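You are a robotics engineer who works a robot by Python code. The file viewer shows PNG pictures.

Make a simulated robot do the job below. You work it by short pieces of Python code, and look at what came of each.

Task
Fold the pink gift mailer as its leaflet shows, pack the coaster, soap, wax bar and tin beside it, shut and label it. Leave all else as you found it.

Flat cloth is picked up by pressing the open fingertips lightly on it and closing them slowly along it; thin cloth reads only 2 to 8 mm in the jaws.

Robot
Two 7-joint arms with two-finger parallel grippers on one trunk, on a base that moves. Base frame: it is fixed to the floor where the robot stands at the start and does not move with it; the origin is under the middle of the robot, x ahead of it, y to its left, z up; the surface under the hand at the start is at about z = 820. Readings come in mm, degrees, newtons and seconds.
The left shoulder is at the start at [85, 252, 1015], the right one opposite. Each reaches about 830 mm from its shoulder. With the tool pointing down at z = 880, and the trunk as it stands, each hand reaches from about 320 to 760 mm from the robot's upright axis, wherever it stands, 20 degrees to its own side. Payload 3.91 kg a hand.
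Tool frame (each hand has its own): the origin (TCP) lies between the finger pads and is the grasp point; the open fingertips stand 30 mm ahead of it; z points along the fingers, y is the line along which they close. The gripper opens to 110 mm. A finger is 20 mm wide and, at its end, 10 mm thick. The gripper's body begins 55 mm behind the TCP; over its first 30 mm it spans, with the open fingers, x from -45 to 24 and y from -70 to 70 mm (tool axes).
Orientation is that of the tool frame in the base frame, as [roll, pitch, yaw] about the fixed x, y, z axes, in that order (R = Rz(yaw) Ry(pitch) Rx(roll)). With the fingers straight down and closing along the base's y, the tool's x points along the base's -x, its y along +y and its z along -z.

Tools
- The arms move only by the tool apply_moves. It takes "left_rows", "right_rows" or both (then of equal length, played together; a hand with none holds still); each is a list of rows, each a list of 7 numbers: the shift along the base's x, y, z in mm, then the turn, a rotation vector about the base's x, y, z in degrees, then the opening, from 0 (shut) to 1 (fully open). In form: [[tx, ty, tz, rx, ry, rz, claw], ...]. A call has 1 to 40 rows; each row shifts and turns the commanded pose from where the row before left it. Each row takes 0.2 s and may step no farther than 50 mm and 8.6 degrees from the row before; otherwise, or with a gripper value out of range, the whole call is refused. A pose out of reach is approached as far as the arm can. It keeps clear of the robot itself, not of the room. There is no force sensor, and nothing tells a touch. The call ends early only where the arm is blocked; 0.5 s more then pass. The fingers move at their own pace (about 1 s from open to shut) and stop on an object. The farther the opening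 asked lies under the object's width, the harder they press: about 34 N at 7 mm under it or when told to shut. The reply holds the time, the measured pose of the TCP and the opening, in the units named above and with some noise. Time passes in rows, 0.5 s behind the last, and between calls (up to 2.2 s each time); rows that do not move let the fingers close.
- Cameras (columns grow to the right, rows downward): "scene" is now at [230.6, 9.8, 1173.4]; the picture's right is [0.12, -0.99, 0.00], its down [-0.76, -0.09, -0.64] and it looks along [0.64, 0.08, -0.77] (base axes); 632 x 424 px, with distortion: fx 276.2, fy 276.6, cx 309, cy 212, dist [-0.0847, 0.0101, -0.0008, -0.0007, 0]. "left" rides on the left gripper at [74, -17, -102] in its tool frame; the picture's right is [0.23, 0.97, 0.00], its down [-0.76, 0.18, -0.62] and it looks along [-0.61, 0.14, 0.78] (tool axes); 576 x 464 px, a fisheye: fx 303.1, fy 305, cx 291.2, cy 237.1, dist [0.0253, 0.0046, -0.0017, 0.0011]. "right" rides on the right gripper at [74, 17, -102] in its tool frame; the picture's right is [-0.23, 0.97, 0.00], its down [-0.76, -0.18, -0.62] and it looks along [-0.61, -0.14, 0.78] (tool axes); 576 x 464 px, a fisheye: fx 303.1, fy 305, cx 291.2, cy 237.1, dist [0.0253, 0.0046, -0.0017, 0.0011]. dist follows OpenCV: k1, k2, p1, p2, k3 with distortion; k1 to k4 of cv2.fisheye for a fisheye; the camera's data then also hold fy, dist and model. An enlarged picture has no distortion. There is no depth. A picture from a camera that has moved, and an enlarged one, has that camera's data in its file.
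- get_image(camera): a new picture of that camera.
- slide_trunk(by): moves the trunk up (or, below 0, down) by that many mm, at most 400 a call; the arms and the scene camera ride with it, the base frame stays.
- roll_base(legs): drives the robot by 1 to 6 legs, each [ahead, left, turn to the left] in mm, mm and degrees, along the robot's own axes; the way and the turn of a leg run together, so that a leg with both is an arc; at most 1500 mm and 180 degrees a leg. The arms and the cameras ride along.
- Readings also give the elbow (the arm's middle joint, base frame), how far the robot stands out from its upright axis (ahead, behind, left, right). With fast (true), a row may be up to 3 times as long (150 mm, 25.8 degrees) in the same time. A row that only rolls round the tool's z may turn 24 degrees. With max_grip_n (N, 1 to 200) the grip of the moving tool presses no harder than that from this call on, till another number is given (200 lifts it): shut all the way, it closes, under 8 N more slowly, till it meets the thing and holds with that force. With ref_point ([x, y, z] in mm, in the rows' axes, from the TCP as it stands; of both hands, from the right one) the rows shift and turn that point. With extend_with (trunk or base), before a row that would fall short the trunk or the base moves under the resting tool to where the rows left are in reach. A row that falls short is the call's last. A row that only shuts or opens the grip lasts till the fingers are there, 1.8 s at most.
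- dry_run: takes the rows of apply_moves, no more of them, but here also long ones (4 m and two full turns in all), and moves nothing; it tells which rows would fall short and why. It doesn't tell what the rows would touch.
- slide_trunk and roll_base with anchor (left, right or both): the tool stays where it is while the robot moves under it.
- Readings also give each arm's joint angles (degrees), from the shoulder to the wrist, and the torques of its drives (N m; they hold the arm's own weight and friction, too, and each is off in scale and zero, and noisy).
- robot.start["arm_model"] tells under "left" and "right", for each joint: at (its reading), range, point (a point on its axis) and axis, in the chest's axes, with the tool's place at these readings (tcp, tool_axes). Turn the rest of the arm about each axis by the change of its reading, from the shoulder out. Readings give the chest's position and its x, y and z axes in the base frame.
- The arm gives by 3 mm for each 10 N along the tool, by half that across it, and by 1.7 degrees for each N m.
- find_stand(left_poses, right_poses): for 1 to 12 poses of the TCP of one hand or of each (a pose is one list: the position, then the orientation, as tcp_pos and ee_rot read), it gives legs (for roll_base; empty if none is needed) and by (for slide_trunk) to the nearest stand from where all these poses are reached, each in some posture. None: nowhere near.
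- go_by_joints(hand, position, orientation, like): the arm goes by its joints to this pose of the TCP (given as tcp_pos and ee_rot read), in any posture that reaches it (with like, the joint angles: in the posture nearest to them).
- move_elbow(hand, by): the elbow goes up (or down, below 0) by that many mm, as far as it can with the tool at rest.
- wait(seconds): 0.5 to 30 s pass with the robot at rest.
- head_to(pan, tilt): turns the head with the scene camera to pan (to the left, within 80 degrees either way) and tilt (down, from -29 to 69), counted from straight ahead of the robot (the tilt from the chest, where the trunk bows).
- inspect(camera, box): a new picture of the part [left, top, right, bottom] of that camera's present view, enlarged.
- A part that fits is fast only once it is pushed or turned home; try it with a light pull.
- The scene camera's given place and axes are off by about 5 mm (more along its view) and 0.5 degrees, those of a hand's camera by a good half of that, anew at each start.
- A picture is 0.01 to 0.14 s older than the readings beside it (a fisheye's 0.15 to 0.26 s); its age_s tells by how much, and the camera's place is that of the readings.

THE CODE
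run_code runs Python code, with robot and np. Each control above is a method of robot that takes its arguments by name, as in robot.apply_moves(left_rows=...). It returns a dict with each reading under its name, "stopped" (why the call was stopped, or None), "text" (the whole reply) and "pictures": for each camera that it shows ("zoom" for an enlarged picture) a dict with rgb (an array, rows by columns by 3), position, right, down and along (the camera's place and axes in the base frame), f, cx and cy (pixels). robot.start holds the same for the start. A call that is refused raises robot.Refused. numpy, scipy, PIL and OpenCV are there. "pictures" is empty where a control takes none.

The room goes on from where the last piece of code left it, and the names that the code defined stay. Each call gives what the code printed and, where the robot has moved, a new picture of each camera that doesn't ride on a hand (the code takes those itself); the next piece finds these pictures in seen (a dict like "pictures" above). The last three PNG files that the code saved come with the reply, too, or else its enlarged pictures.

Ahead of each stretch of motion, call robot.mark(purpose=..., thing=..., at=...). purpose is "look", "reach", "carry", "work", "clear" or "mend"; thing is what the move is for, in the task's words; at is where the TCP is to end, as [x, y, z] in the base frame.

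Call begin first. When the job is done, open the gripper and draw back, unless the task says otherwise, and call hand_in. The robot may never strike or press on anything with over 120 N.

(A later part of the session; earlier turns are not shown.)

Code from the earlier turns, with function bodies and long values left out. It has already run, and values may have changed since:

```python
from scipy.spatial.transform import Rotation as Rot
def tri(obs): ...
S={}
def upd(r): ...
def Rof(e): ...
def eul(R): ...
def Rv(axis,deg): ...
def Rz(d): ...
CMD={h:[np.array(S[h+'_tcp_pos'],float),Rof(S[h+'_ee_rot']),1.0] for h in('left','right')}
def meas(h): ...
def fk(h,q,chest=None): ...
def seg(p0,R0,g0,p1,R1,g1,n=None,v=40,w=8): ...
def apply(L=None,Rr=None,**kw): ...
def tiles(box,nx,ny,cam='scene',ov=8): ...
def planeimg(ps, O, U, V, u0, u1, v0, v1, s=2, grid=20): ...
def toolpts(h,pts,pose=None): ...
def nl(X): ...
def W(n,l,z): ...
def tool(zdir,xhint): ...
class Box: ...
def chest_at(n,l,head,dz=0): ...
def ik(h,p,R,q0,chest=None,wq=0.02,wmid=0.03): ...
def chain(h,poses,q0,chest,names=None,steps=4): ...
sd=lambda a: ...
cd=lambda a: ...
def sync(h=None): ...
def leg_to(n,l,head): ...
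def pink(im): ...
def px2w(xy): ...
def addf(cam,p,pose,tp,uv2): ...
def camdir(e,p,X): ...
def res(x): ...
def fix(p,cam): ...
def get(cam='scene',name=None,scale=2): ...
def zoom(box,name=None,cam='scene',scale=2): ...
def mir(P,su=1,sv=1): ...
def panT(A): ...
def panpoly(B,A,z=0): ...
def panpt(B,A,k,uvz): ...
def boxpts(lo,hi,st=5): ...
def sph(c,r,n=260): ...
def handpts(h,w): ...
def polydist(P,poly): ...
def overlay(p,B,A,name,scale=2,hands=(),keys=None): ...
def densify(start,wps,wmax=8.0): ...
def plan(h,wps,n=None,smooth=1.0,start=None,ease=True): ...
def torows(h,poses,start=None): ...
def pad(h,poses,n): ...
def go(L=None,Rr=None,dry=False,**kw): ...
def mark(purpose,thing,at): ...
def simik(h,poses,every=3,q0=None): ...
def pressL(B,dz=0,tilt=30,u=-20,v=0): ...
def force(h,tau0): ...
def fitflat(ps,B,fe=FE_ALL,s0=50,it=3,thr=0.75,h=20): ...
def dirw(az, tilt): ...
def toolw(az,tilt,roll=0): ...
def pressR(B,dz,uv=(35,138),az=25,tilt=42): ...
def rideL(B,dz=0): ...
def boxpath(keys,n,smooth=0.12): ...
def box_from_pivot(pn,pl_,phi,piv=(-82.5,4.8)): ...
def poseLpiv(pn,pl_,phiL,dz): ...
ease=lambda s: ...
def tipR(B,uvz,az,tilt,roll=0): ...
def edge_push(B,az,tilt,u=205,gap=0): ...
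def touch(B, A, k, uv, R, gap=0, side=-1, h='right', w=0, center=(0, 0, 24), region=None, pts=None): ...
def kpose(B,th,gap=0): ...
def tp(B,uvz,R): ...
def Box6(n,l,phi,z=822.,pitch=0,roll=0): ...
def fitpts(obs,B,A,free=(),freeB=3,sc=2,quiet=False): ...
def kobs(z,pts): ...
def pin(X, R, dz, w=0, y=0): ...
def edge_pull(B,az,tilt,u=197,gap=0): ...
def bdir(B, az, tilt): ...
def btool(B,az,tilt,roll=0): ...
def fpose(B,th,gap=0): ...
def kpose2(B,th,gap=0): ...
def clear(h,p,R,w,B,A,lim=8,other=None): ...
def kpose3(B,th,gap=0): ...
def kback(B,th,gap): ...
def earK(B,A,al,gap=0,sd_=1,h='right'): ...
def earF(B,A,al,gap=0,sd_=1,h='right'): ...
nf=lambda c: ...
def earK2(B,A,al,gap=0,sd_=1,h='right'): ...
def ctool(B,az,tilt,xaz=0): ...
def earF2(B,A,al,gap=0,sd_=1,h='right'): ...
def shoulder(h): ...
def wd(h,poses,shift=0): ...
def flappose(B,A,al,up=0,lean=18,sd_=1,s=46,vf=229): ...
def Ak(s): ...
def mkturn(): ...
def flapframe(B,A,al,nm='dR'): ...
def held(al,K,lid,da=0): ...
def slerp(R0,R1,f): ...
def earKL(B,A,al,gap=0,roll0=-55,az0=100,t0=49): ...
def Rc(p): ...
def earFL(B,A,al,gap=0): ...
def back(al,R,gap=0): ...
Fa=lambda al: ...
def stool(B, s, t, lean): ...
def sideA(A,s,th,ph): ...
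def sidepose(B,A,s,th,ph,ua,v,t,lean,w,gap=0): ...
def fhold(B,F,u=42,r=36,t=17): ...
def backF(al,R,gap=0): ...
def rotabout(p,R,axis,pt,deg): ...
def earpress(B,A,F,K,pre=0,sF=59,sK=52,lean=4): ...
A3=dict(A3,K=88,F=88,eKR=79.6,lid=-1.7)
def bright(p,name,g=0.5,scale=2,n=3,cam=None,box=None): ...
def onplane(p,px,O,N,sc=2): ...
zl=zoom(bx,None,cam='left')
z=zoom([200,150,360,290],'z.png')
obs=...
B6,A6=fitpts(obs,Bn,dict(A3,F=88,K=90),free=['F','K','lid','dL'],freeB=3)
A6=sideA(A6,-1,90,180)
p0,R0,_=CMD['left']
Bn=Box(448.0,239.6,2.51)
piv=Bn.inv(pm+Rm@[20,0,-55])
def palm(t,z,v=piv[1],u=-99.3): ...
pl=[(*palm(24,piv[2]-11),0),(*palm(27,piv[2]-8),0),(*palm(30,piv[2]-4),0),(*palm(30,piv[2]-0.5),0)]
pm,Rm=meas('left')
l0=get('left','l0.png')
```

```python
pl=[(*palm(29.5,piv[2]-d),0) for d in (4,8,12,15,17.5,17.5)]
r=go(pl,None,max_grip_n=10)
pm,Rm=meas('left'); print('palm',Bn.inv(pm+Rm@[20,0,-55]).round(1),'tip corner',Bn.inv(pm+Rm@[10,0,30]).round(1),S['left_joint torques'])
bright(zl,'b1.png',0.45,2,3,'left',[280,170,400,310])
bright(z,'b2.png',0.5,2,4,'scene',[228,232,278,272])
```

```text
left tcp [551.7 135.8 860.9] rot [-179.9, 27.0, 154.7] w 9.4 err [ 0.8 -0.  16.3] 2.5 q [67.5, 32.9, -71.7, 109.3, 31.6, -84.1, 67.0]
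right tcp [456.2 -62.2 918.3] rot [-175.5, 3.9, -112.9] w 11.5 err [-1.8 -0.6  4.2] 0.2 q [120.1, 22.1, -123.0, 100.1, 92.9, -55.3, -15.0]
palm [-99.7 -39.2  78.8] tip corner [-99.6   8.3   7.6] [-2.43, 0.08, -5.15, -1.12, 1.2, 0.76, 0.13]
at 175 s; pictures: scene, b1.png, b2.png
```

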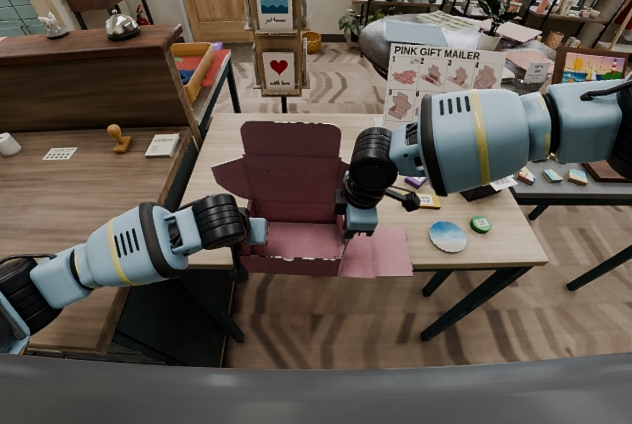

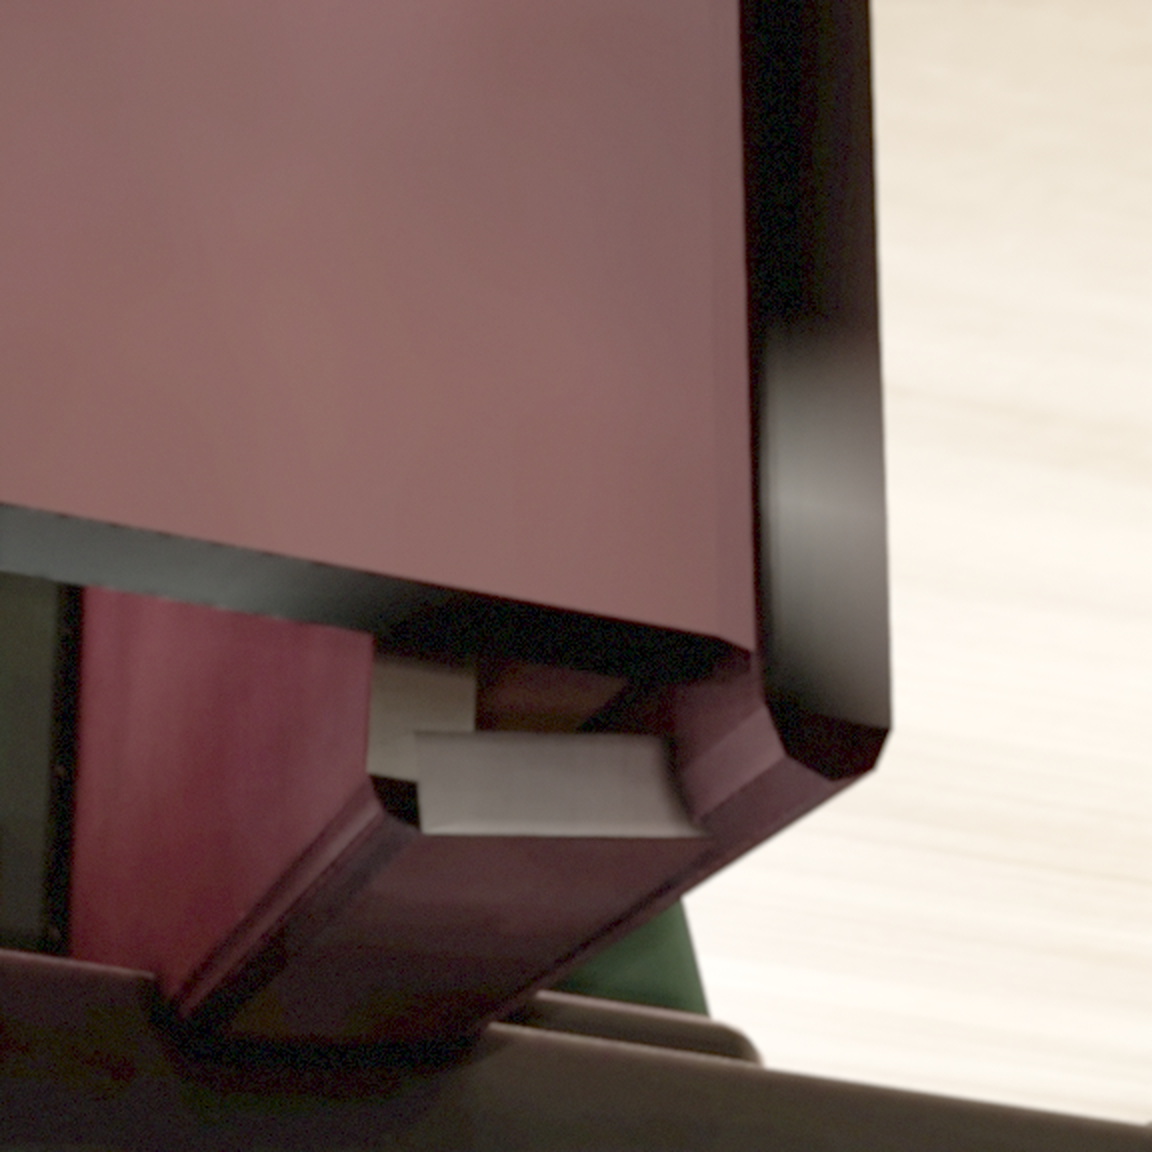

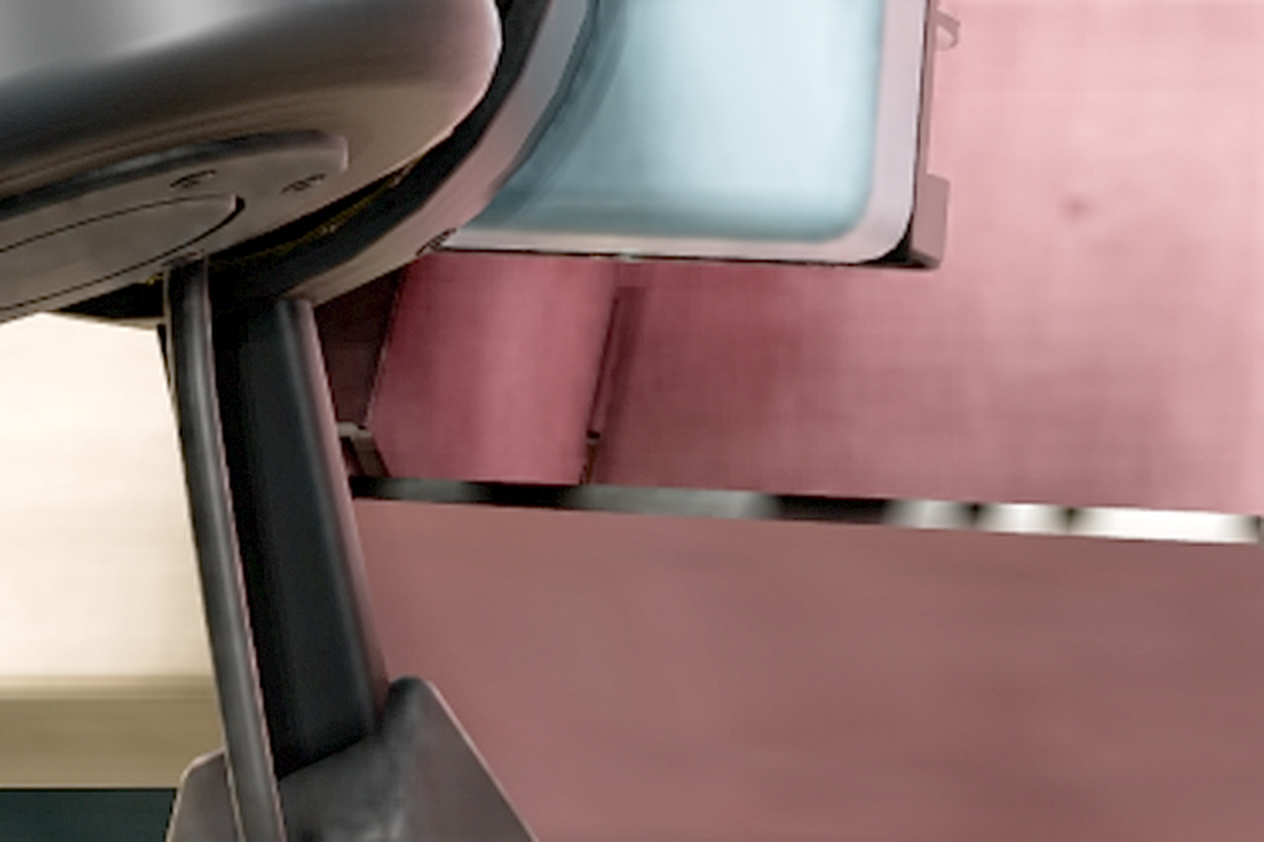

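```python
pl=[(*palm(29.5,piv[2]-d),0) for d in (20,22.5,23.5)]
r=go(pl,None)
pm,Rm=meas('left'); print('palm',Bn.inv(pm+Rm@[20,0,-55]).round(1),'tip corner',Bn.inv(pm+Rm@[10,0,30]).round(1),S['left_joint torques'])
bright(zl,'b1.png',0.45,2,3,'left',[280,170,400,310])
```

```text
left tcp [551.8 135.4 860.5] rot [-179.9, 27.2, 154.5] w 9.4 err [ 0.9 -0.4 21.9] 2.3 q [67.4, 32.8, -71.7, 109.1, 31.4, -83.9, 66.8]
right tcp [456.2 -62.3 916.5] rot [-175.5, 3.7, -112.9] w 11.5 err [-1.8 -0.7  2.4] 0.3 q [120.1, 22.1, -123.1, 100.0, 93.0, -55.3, -15.0]
palm [-99.6 -39.1  78.3] tip corner [-99.2   8.7   7.2] [-6.89, 0.44, -7.8, -3.04, 1.65, 0.9, 0.16]
at 176 s; pictures: scene, b1.png
```

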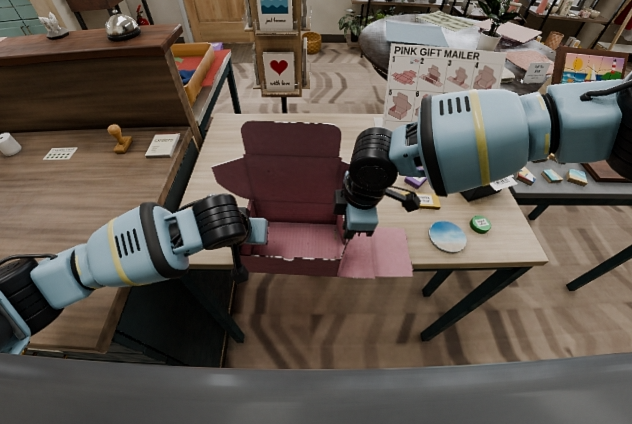

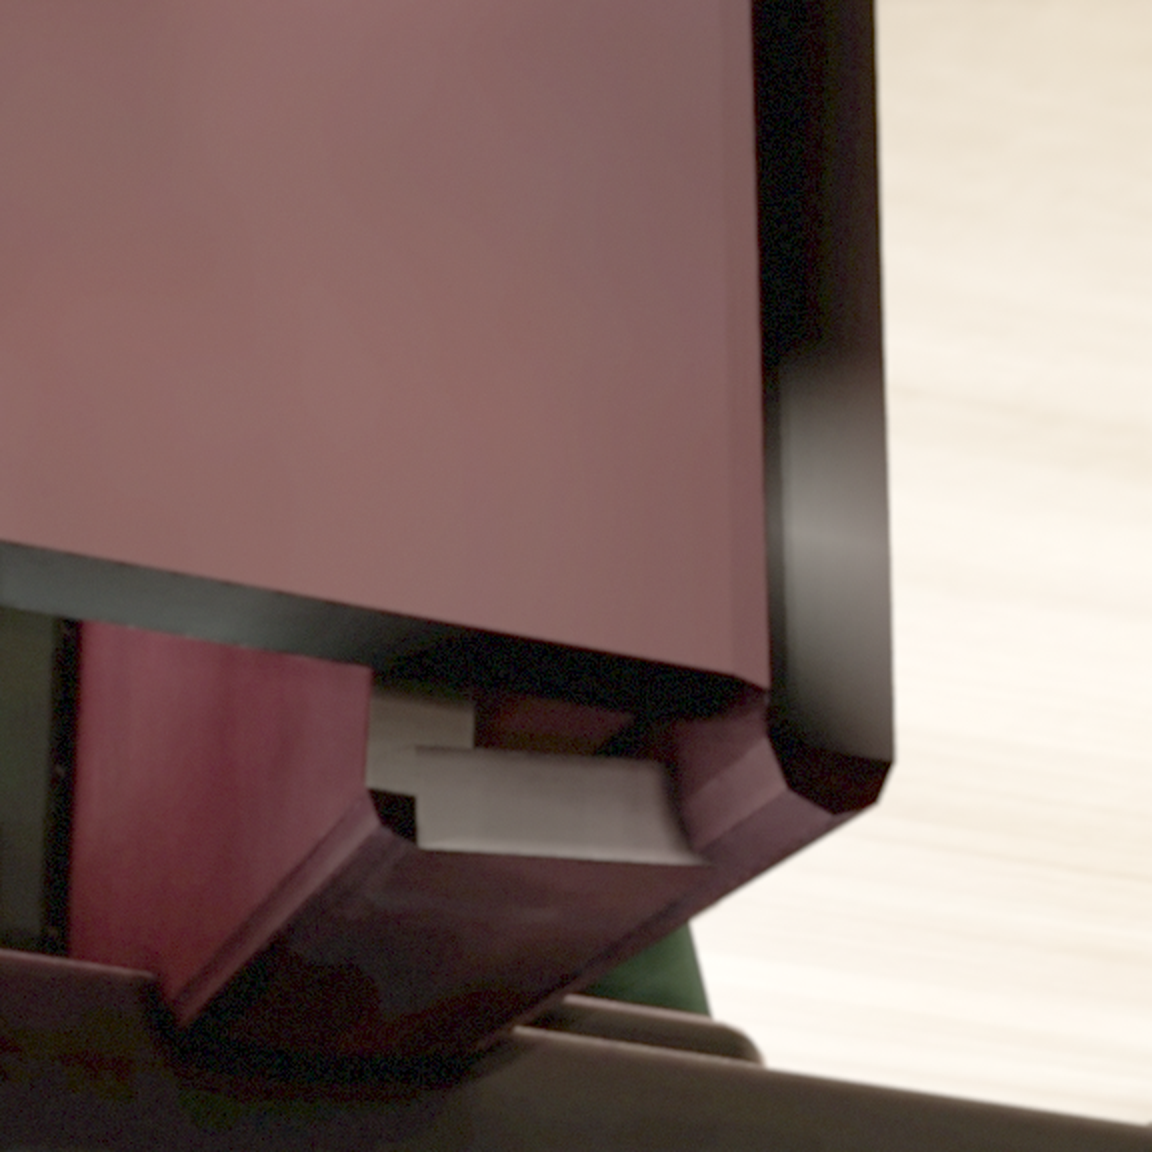

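```python
pl=[(*palm(28.5,piv[2]-12),0),(*palm(27.5,piv[2]-2),0),(*palm(27,piv[2]+1.5),14/110),(*palm(26,piv[2]+5),20/110)]
mark('work','pink gift mailer: check that the left tabs hold',pl[-1][0])
r=go(pl,None)
l0=get('left','l0.png')
bright(zl,'b1.png',0.45,2,3,'left',[280,140,400,290])
bright(z,'b2.png',0.5,2,4,'scene',[228,222,278,272])
```

```text
left tcp [549.  136.7 862.9] rot [-180.0, 26.1, 154.6] w 20.9 err [ 0.3 -0.1 -1.5] 0.1 q [68.1, 33.1, -72.0, 109.9, 32.9, -85.0, 67.4]
right tcp [456.9 -61.9 918. ] rot [-175.7, 3.8, -112.7] w 11.5 err [-1.1 -0.3  3.9] 0.3 q [120.2, 22.1, -123.0, 100.2, 93.1, -55.4, -15.1]
at 177 s; pictures: scene, l0.png, b1.png, b2.png
```

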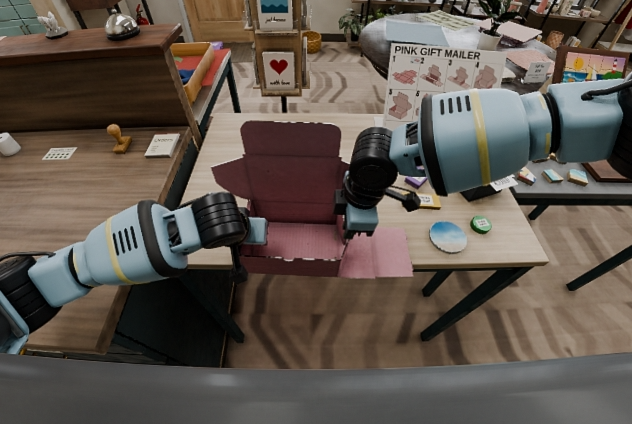

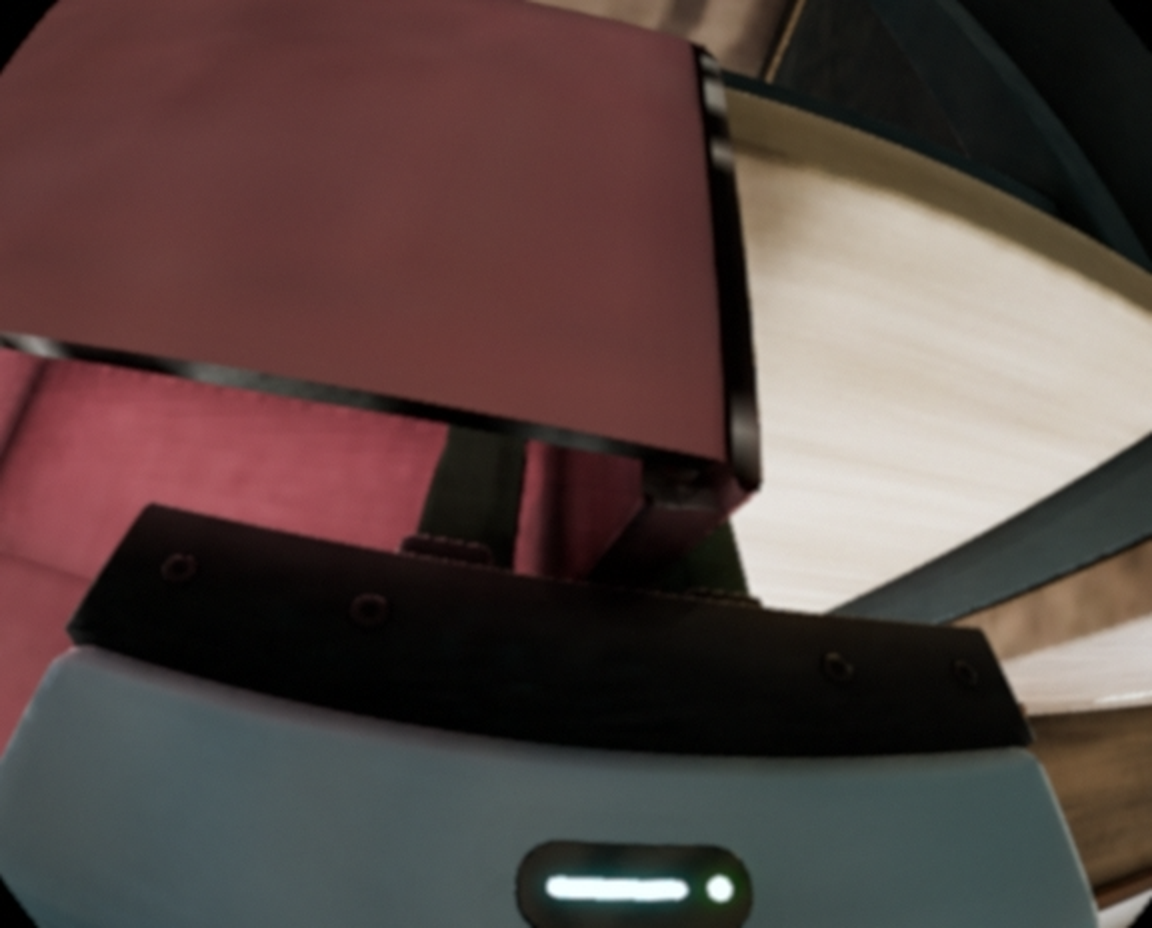

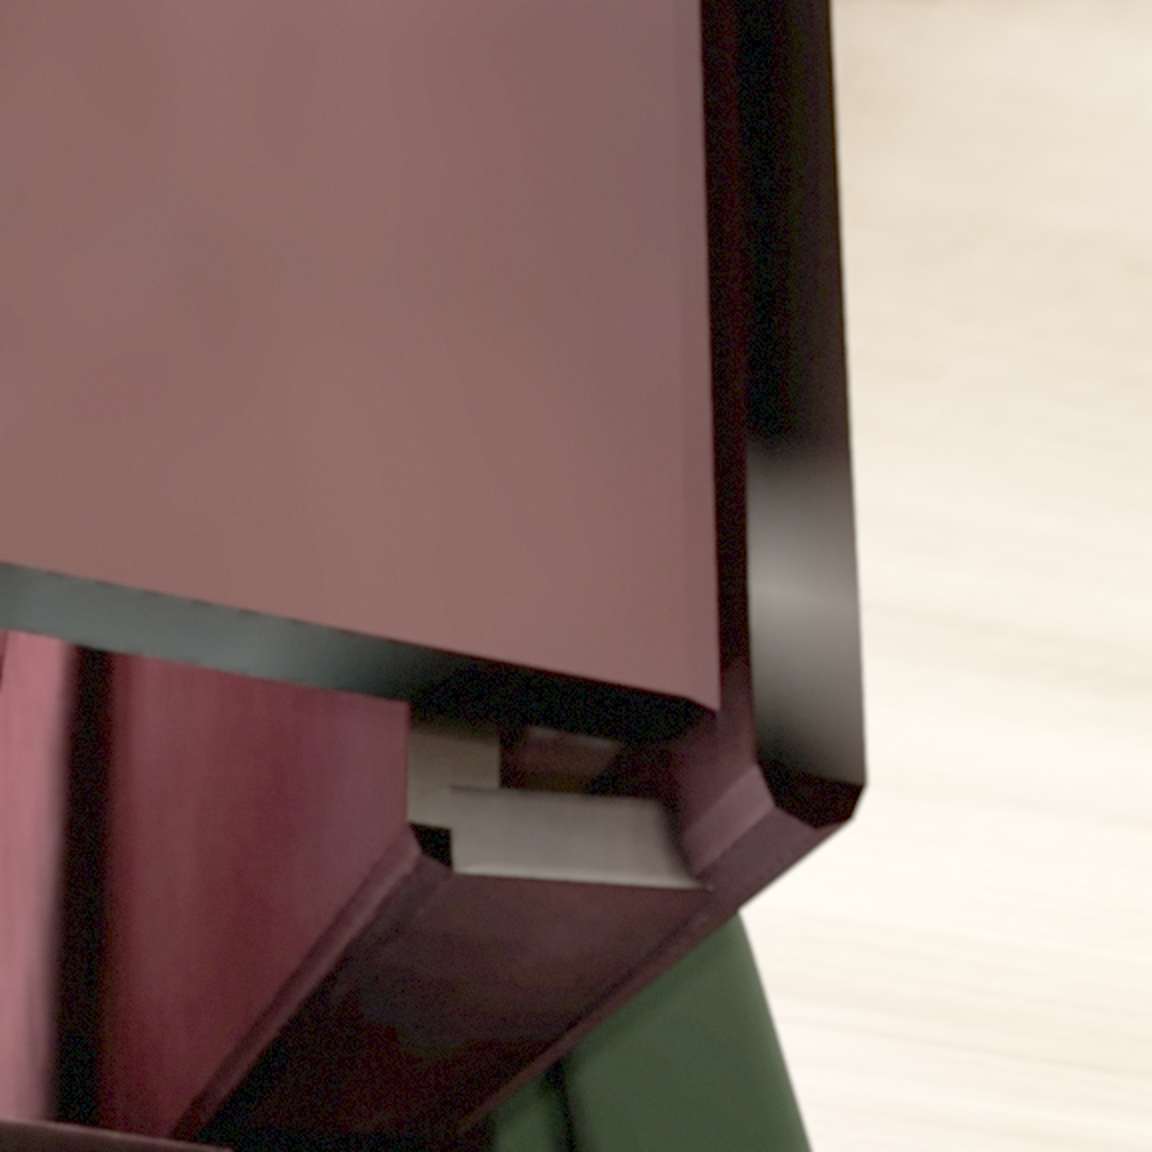

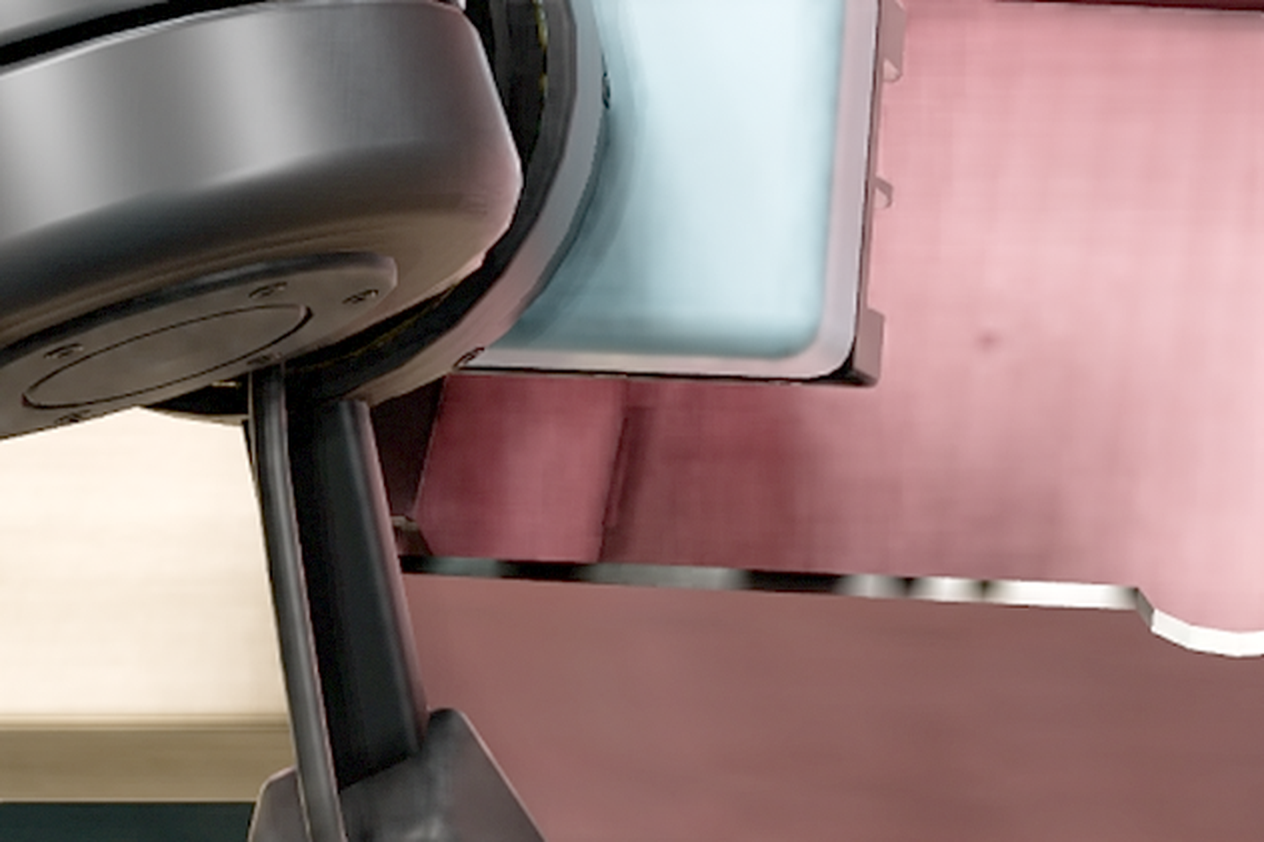

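```python
z=zoom([200,110,420,290],'z.png')
A3=sideA(dict(A3,F=88,K=90,lid=-1,eFR=72,eKR=76),-1,90,180); A3.update(rL=83,iL=97)
KR=[(0,0,236,-54,66,35,0,7),(12,2,236,-54,62,42,0,0),(28,4,236,-53,55,52,0,0),(44,7,237,-50,42,60,0,0),(56,10,239,-30,28,60,0,0),(66,14,240,-8,17,52,8,0),(78,25,240,-2,14,42,26,0),(85,45,239,0,13,34,52,0),(88,66,235,2,12,30,72,0),(90,82,232,4,12,26,66,0),(90,100,231,6,13,21,55,0),
    (90,120,233,9,16,15,50,0.4),(90,140,238,12,20,8,43,0.4),(90,156,244,15,24,3,32,0.4),(90,168,250,17,27,0,21,0.4)]
pL,RL_=meas('left')
for kf in KR:
    p,R,g=sidepose(Bn,A3,1,*kf); w=kf[6]
    ti=Bn.inv(p+R@[0,w/2,30]); to=Bn.inv(p+R@[0,-w/2,30])
    Rk,tk=panT(sideA(A3,1,kf[0],kf[1]))['iR']; nz=(Bn.R@Rk)[:,2]@R[:,2]
    print(kf[:2],'in',ti.round(0),'out',to.round(0),'nz %.2f'%nz,'palm',Bn.inv(p+R@[20,0,-55]).round(0),clear('right',p,R,w,Bn,sideA(A3,1,kf[0],kf[1]),lim=8,other=('left',pL,RL_,9)),wd('right',[(p,R)]))
```

```text
(0, 0) in [244. -52. -28.] out [244. -52. -28.] nz -0.33 palm [ 253. -138.  -15.] {'f+:iR': 5.5} [381]
(12, 2) in [243. -52.   7.] out [243. -52.   7.] nz -0.26 palm [ 258. -137.   24.] {'f+:iR': 2.9} [351]
(28, 4) in [228. -51.  50.] out [228. -51.  50.] nz -0.06 palm [ 253. -132.   70.] {'f+:iR': 0.2} [324]
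(44, 7) in [201. -49.  85.] out [201. -49.  85.] nz 0.27 palm [ 245. -120.  109.] {'f+:iR': 0.0} [321]
(56, 10) in [179. -29. 105.] out [179. -29. 105.] nz 0.52 palm [236. -87. 138.] {'f+:iR': 0.0} [350]
(66, 14) in [155.  -7. 118.] out [160.  -7. 112.] nz 0.64 palm [217. -51. 162.] {'f+:iR': 0.0} [382]
(78, 25) in [119.  -2. 126.] out [138.  -2. 109.] nz 0.79 palm [180. -41. 175.] {'f+:iR': 0.0} [388]
(85, 45) in [ 86.   0. 119.] out [130.   0.  90.] nz 0.94 palm [152. -38. 170.] {'f+:iR': 0.0} [396]
(88, 66) in [ 66.   2. 105.] out [128.   2.  69.] nz 0.98 palm [137. -35. 156.] {'f+:iR': 0.0} [409]
(90, 82) in [57.  4. 92.] out [116.   4.  64.] nz 0.93 palm [121. -33. 149.] {'f+:iR': 0.0} [417]
(90, 100) in [56.  6. 78.] out [107.   6.  59.] nz 0.84 palm [109. -32. 142.] {'f+:iR': 0.0, 'f-:eFR': 4.9, 'f-:eKR': 3.9, 'f-:oR': 2.2} [423]
(90, 120) in [57. 10. 62.] out [105.  10.  49.] nz 0.68 palm [101. -33. 129.] {'f+:iR': 0.4, 'f-:eFR': 5.8, 'f-:eKR': 2.0, 'f-:oR': 0.6} [426]
(90, 140) in [62. 13. 44.] out [105.  13.  38.] nz 0.50 palm [ 94. -35. 114.] {'f+:iR': 0.4, 'f-:eFR': 5.3, 'f-:eKR': 1.8, 'f-:oR': 0.7, 'f-:rR': 7.5} [430]
(90, 156) in [72. 16. 30.] out [104.  16.  28.] nz 0.33 palm [ 91. -37.  98.] {'f+:iR': 0.4, 'f-:eFR': 2.0, 'f-:eKR': 0.4, 'f-:oR': 0.0, 'f-:rR': 3.0} [432]
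(90, 168) in [82. 18. 19.] out [103.  18.  19.] nz 0.19 palm [ 92. -39.  85.] {'f+:iR': 0.4, 'f-:eFR': 0.0, 'f-:eKR': 0.0, 'f-:oR': 0.0, 'f-:rR': 0.0, 'f-:iR': 4.9, 'body:oR': 4.6, 'body:rR': 3.1, 'body:iR': 4.1} [434]
at 177 s; pictures: z.png
```

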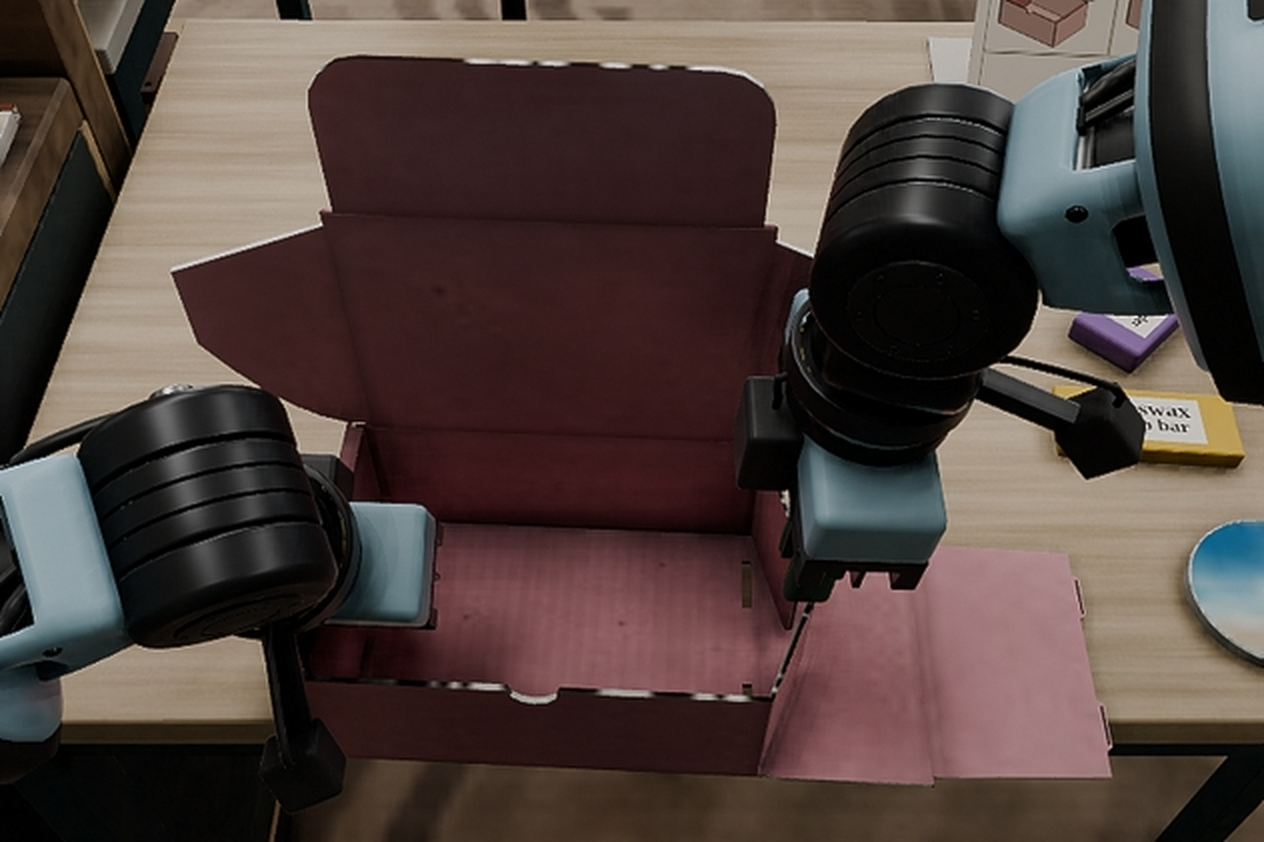

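```python
obs=kobs(z,[('F',(101,-148,-1),(773,696)),('base',(102,-69,-2),(759,775)),('base',(101,68),(753,534)),('base',(96.7,36),(746,584)),('lid',(-93,283.5),(320,211)),('lid',(93,283.5),(778,227)),('dL',(-162.5,251),(171,271)),('F',(0,-137,-1),(533,700)),
 ('oR',(183,-70.5),(934,785)),('iR',(266,-63.5),(1112,776)),('iR',(266,63.5),(1067,555)),('K',(-93,148),(366,425))])
B6,A6=fitpts(obs,Bn,A3,free=['F','K','lid','dL'],freeB=3)
Bn=Box(B6.n,B6.l,B6.phi); A3=dict(A6)
KR=[(0,0,234,-47,66,35,0,7),(12,2,234,-47,62,42,0,0),(28,4,235,-46,55,52,0,0),(44,7,237,-42,42,60,0,0),(56,10,239,-26,28,60,0,0),(66,14,240,-8,17,52,8,0),(78,25,240,-2,14,42,26,0),(85,45,239,0,13,34,52,0),(88,66,235,2,12,30,72,0),(90,82,232,4,12,26,66,0),(90,100,231,6,13,21,55,0),
    (90,120,233,9,16,15,51,0.4),(90,140,238,12,20,8,44,0.4),(90,156,244,15,24,3,33.5,0.4),(90,168,250,17,27,0,23,0.4)]
p0,RS,_=sidepose(Bn,A3,1,*KR[0]); R0=CMD['right'][1]
print(np.degrees(Rot.from_matrix(RS@R0.T).magnitude()))
wps=[(*tp(Bn,(119,0,84),R0),0.1,14),(*tp(Bn,(165,-30,88),slerp(R0,RS,0.25)),0.05,30),(*tp(Bn,(225,-85,45),slerp(R0,RS,0.62)),0,32),(*tp(Bn,(242,-92,-12),slerp(R0,RS,0.92)),0,30),(*tp(Bn,(242,-72,-28),RS),0,22),(p0,RS,0,14)]
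pr=plan('right',wps,smooth=0.8)
for i,b in enumerate(pr): print(i,Bn.inv(b[0]+30*b[1][:,2]).round(0),clear('right',b[0],b[1],b[2]*110,Bn,dict(A3,F=82),lim=10),wd('right',[b]))
print(robot.dry_run(right_rows=torows('right',pr))['text']); q=simik('right',pr)
print('L',Bn.inv(meas('left')[0]).round(1),Bn.inv(CMD['left'][0]).round(1))
```

```text
Box(449.9,238.7,3.00,822.0) pitch 0.0 roll 0.0 {'K': 89.4, 'lid': 1.2, 'F': 88.5, 'eFL': 89.1, 'eFR': 72.0, 'eKR': 76.0, 'eKL': 89.1, 'dR': 5.8, 'dL': 3.2, 'oL': 90.0, 'rL': 83.0, 'iL': 97.0} res [0.6 0.2 0.4 0.2 0.7 0.3 0.6 0.9 0.5 1.2 0.7 2.4]
125.33320050385545
0 [117.   3.  67.] {'f+:eFR': 4.4, 'f-:eKR': 1.4, 'body:dR': 6.6} [456]
1 [119.   1.  78.] {'f+:eFR': 9.3, 'body:dR': 9.3} [449]
2 [126.  -5.  84.] {} [434]
3 [138. -13.  85.] {} [411]
4 [149. -20.  86.] {} [389]
5 [161. -28.  87.] {} [368]
6 [171. -36.  83.] {} [348]
7 [181. -46.  76.] {} [331]
8 [191. -55.  68.] {} [316]
9 [201. -64.  61.] {} [304]
10 [211. -74.  54.] {} [295]
11 [222. -82.  46.] {} [291]
12 [227. -86.  36.] {} [295]
13 [230. -87.  24.] {} [304]
14 [234. -89.  12.] {} [315]
15 [238. -90.   0.] {} [328]
16 [241. -88. -12.] {} [344]
17 [242. -77. -23.] {} [364]
18 [242. -62. -30.] {} [377]
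19 [242. -50. -32.] {'f+:iR': 7.6} [385]
20 [242. -45. -33.] {'f+:iR': 6.9, 'f+:table': 5.6, 'f-:table': 6.0} [388]
every row is in reach
0 [ 116.   25. -117.  100.   90.  -60.  -15.] err 0.0 0.0 elbow [ 321. -152. 1236.] wrist [ 431.  107. 1108.]
3 [ 108.   38. -105.  111.   79.  -63.   -4.] err 0.0 0.0 elbow [ 290. -218. 1198.] wrist [ 399.   60. 1121.]
6 [ 95.  54. -96. 125.  62. -56.  16.] err 0.0 0.0 elbow [ 221. -289. 1154.] wrist [ 339.   -9. 1100.]
9 [ 74.  66. -87. 134.  34. -45.  43.] err 0.0 0.0 elbow [ 142. -330. 1117.] wrist [ 268.  -57. 1048.]
12 [ 46.  71. -75. 136.  -6. -38.  81.] err 0.0 0.0 elbow [  78. -342. 1090.] wrist [202. -79. 988.]
15 [ 22.  63. -62. 129. -40. -43. 114.] err 0.0 0.0 elbow [  33. -321. 1032.] wrist [162. -65. 918.]
18 [ 12.  50. -51. 119. -53. -43. 129.] err 0.0 0.0 elbow [   2. -275.  972.] wrist [172. -40. 866.]
20 [ 12.  47. -46. 116. -51. -39. 126.] err 0.0 0.0 elbow [  -0. -264.  962.] wrist [189. -41. 862.]
L [-100.1   -2.    40.9] [-100.1   -2.3   42.4]
at 177 s; pictures: scene
```

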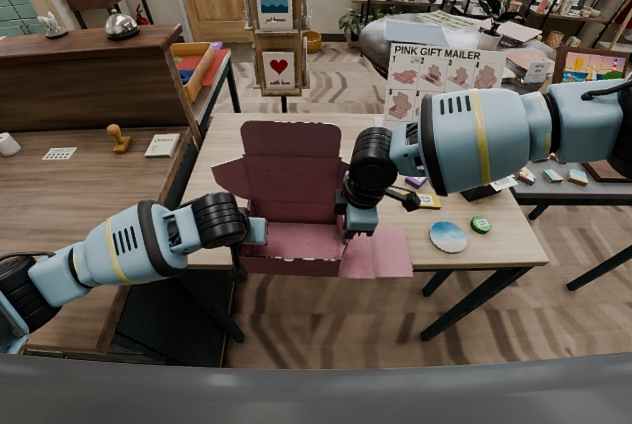

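```python
pLh=CMD['left'][0]+Bn.d(-0.4,0,0)
pl=[(pLh,CMD['left'][1],0.1),(pLh,CMD['left'][1],0.0)]
pr=[tuple(CMD['right'])]+pr
mark('reach','pink gift mailer: right side wall (left hand holds the left wall)',p0)
r=go(pl,pr,max_grip_n=200)
z=zoom([200,110,440,310],'z.png')
overlay(z,Bn,A3,'o.png',hands=['left','right'])
r0=get('right'); overlay(r0,Bn,A3,'r0.png',hands=['right'])
```

```text
left tcp [549.1 136.9 863.4] rot [-180.0, 26.1, 154.5] w 8.7 err [ 0.2 -0.3 -1. ] 0.2 q [68.1, 33.2, -71.9, 110.1, 32.8, -84.9, 67.4]
right tcp [ 332.6 -146.   800. ] rot [120.0, 48.5, 102.3] w 0.0 err [-1.1  0.7  0.9] 0.4 q [49.7, 55.6, -94.6, 116.5, -50.7, -60.4, 147.9]
at 182 s; pictures: scene, z.png, o.png, r0.png
```

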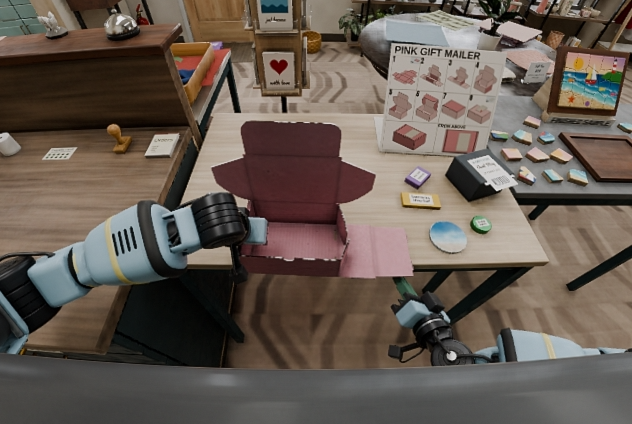

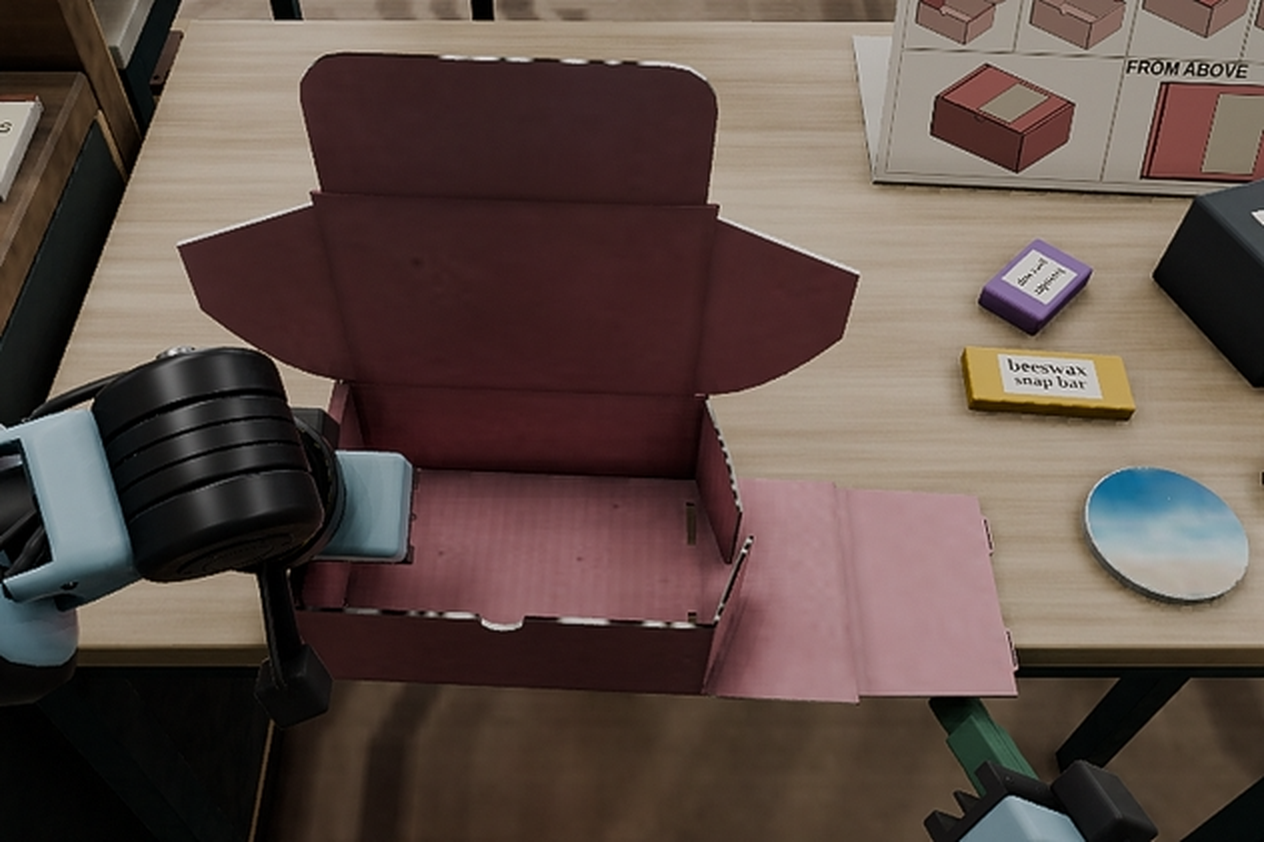

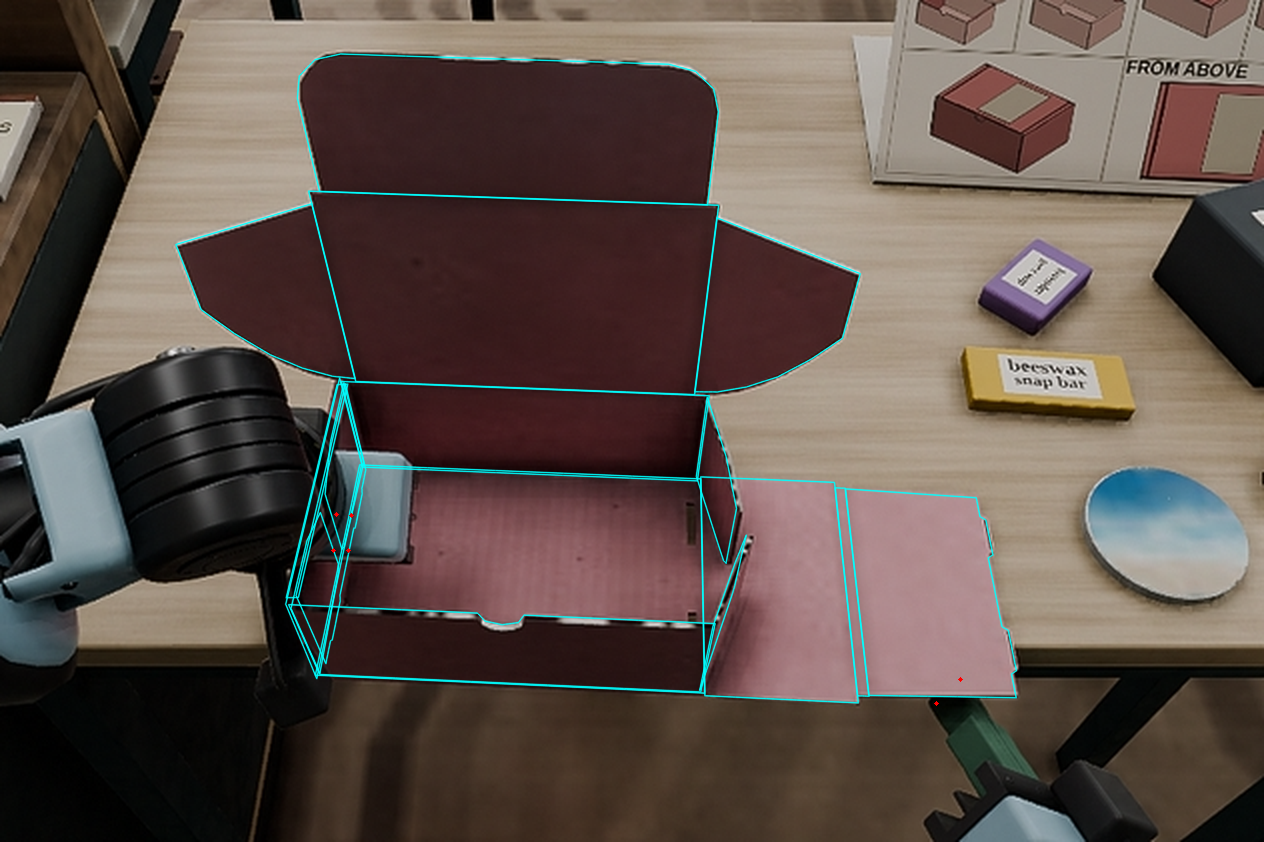

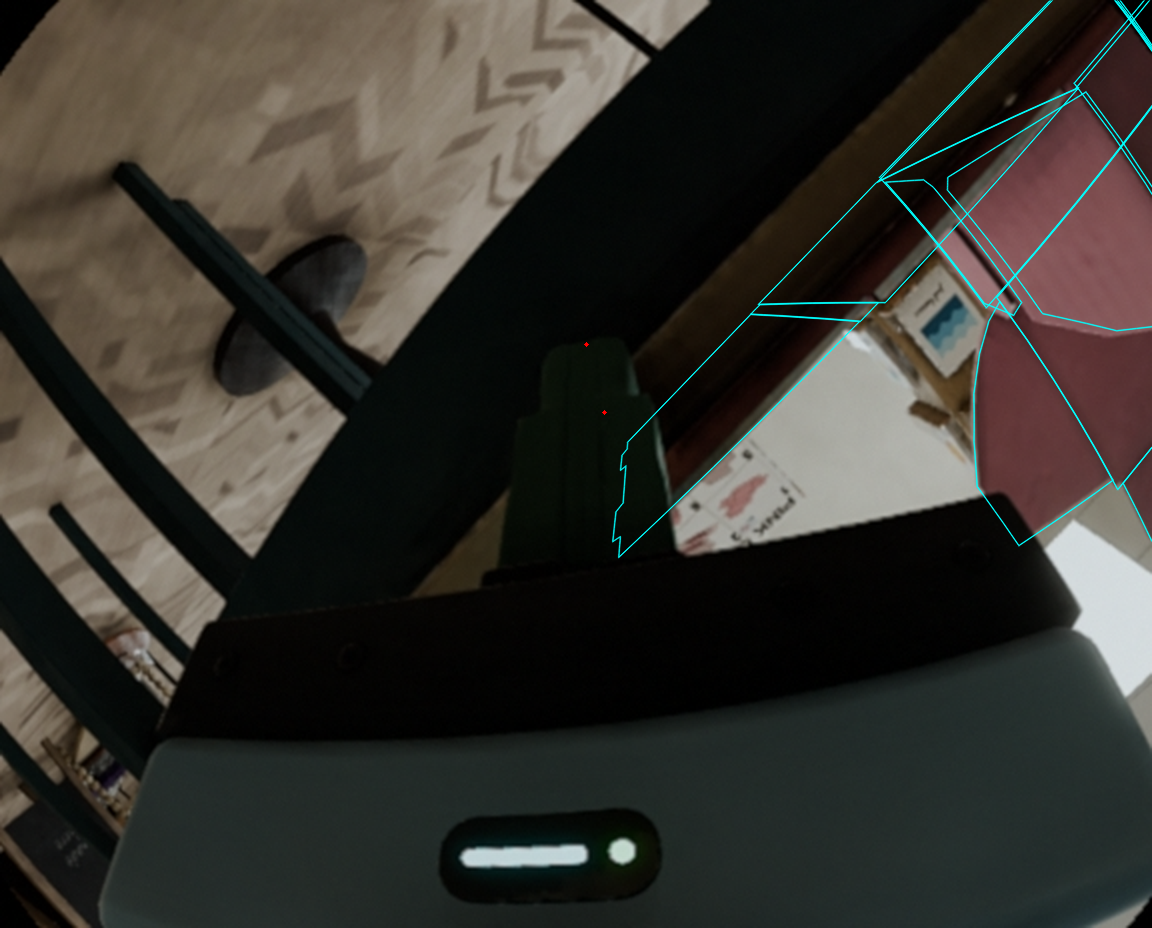

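```python
zr=zoom([440,100,576,290],'zr.png',cam='right')
zs=zoom([320,140,390,215],'zs.png')
l0=get('left','l0.png')
```

```text
at 182 s; pictures: zr.png, zs.png, l0.png
```

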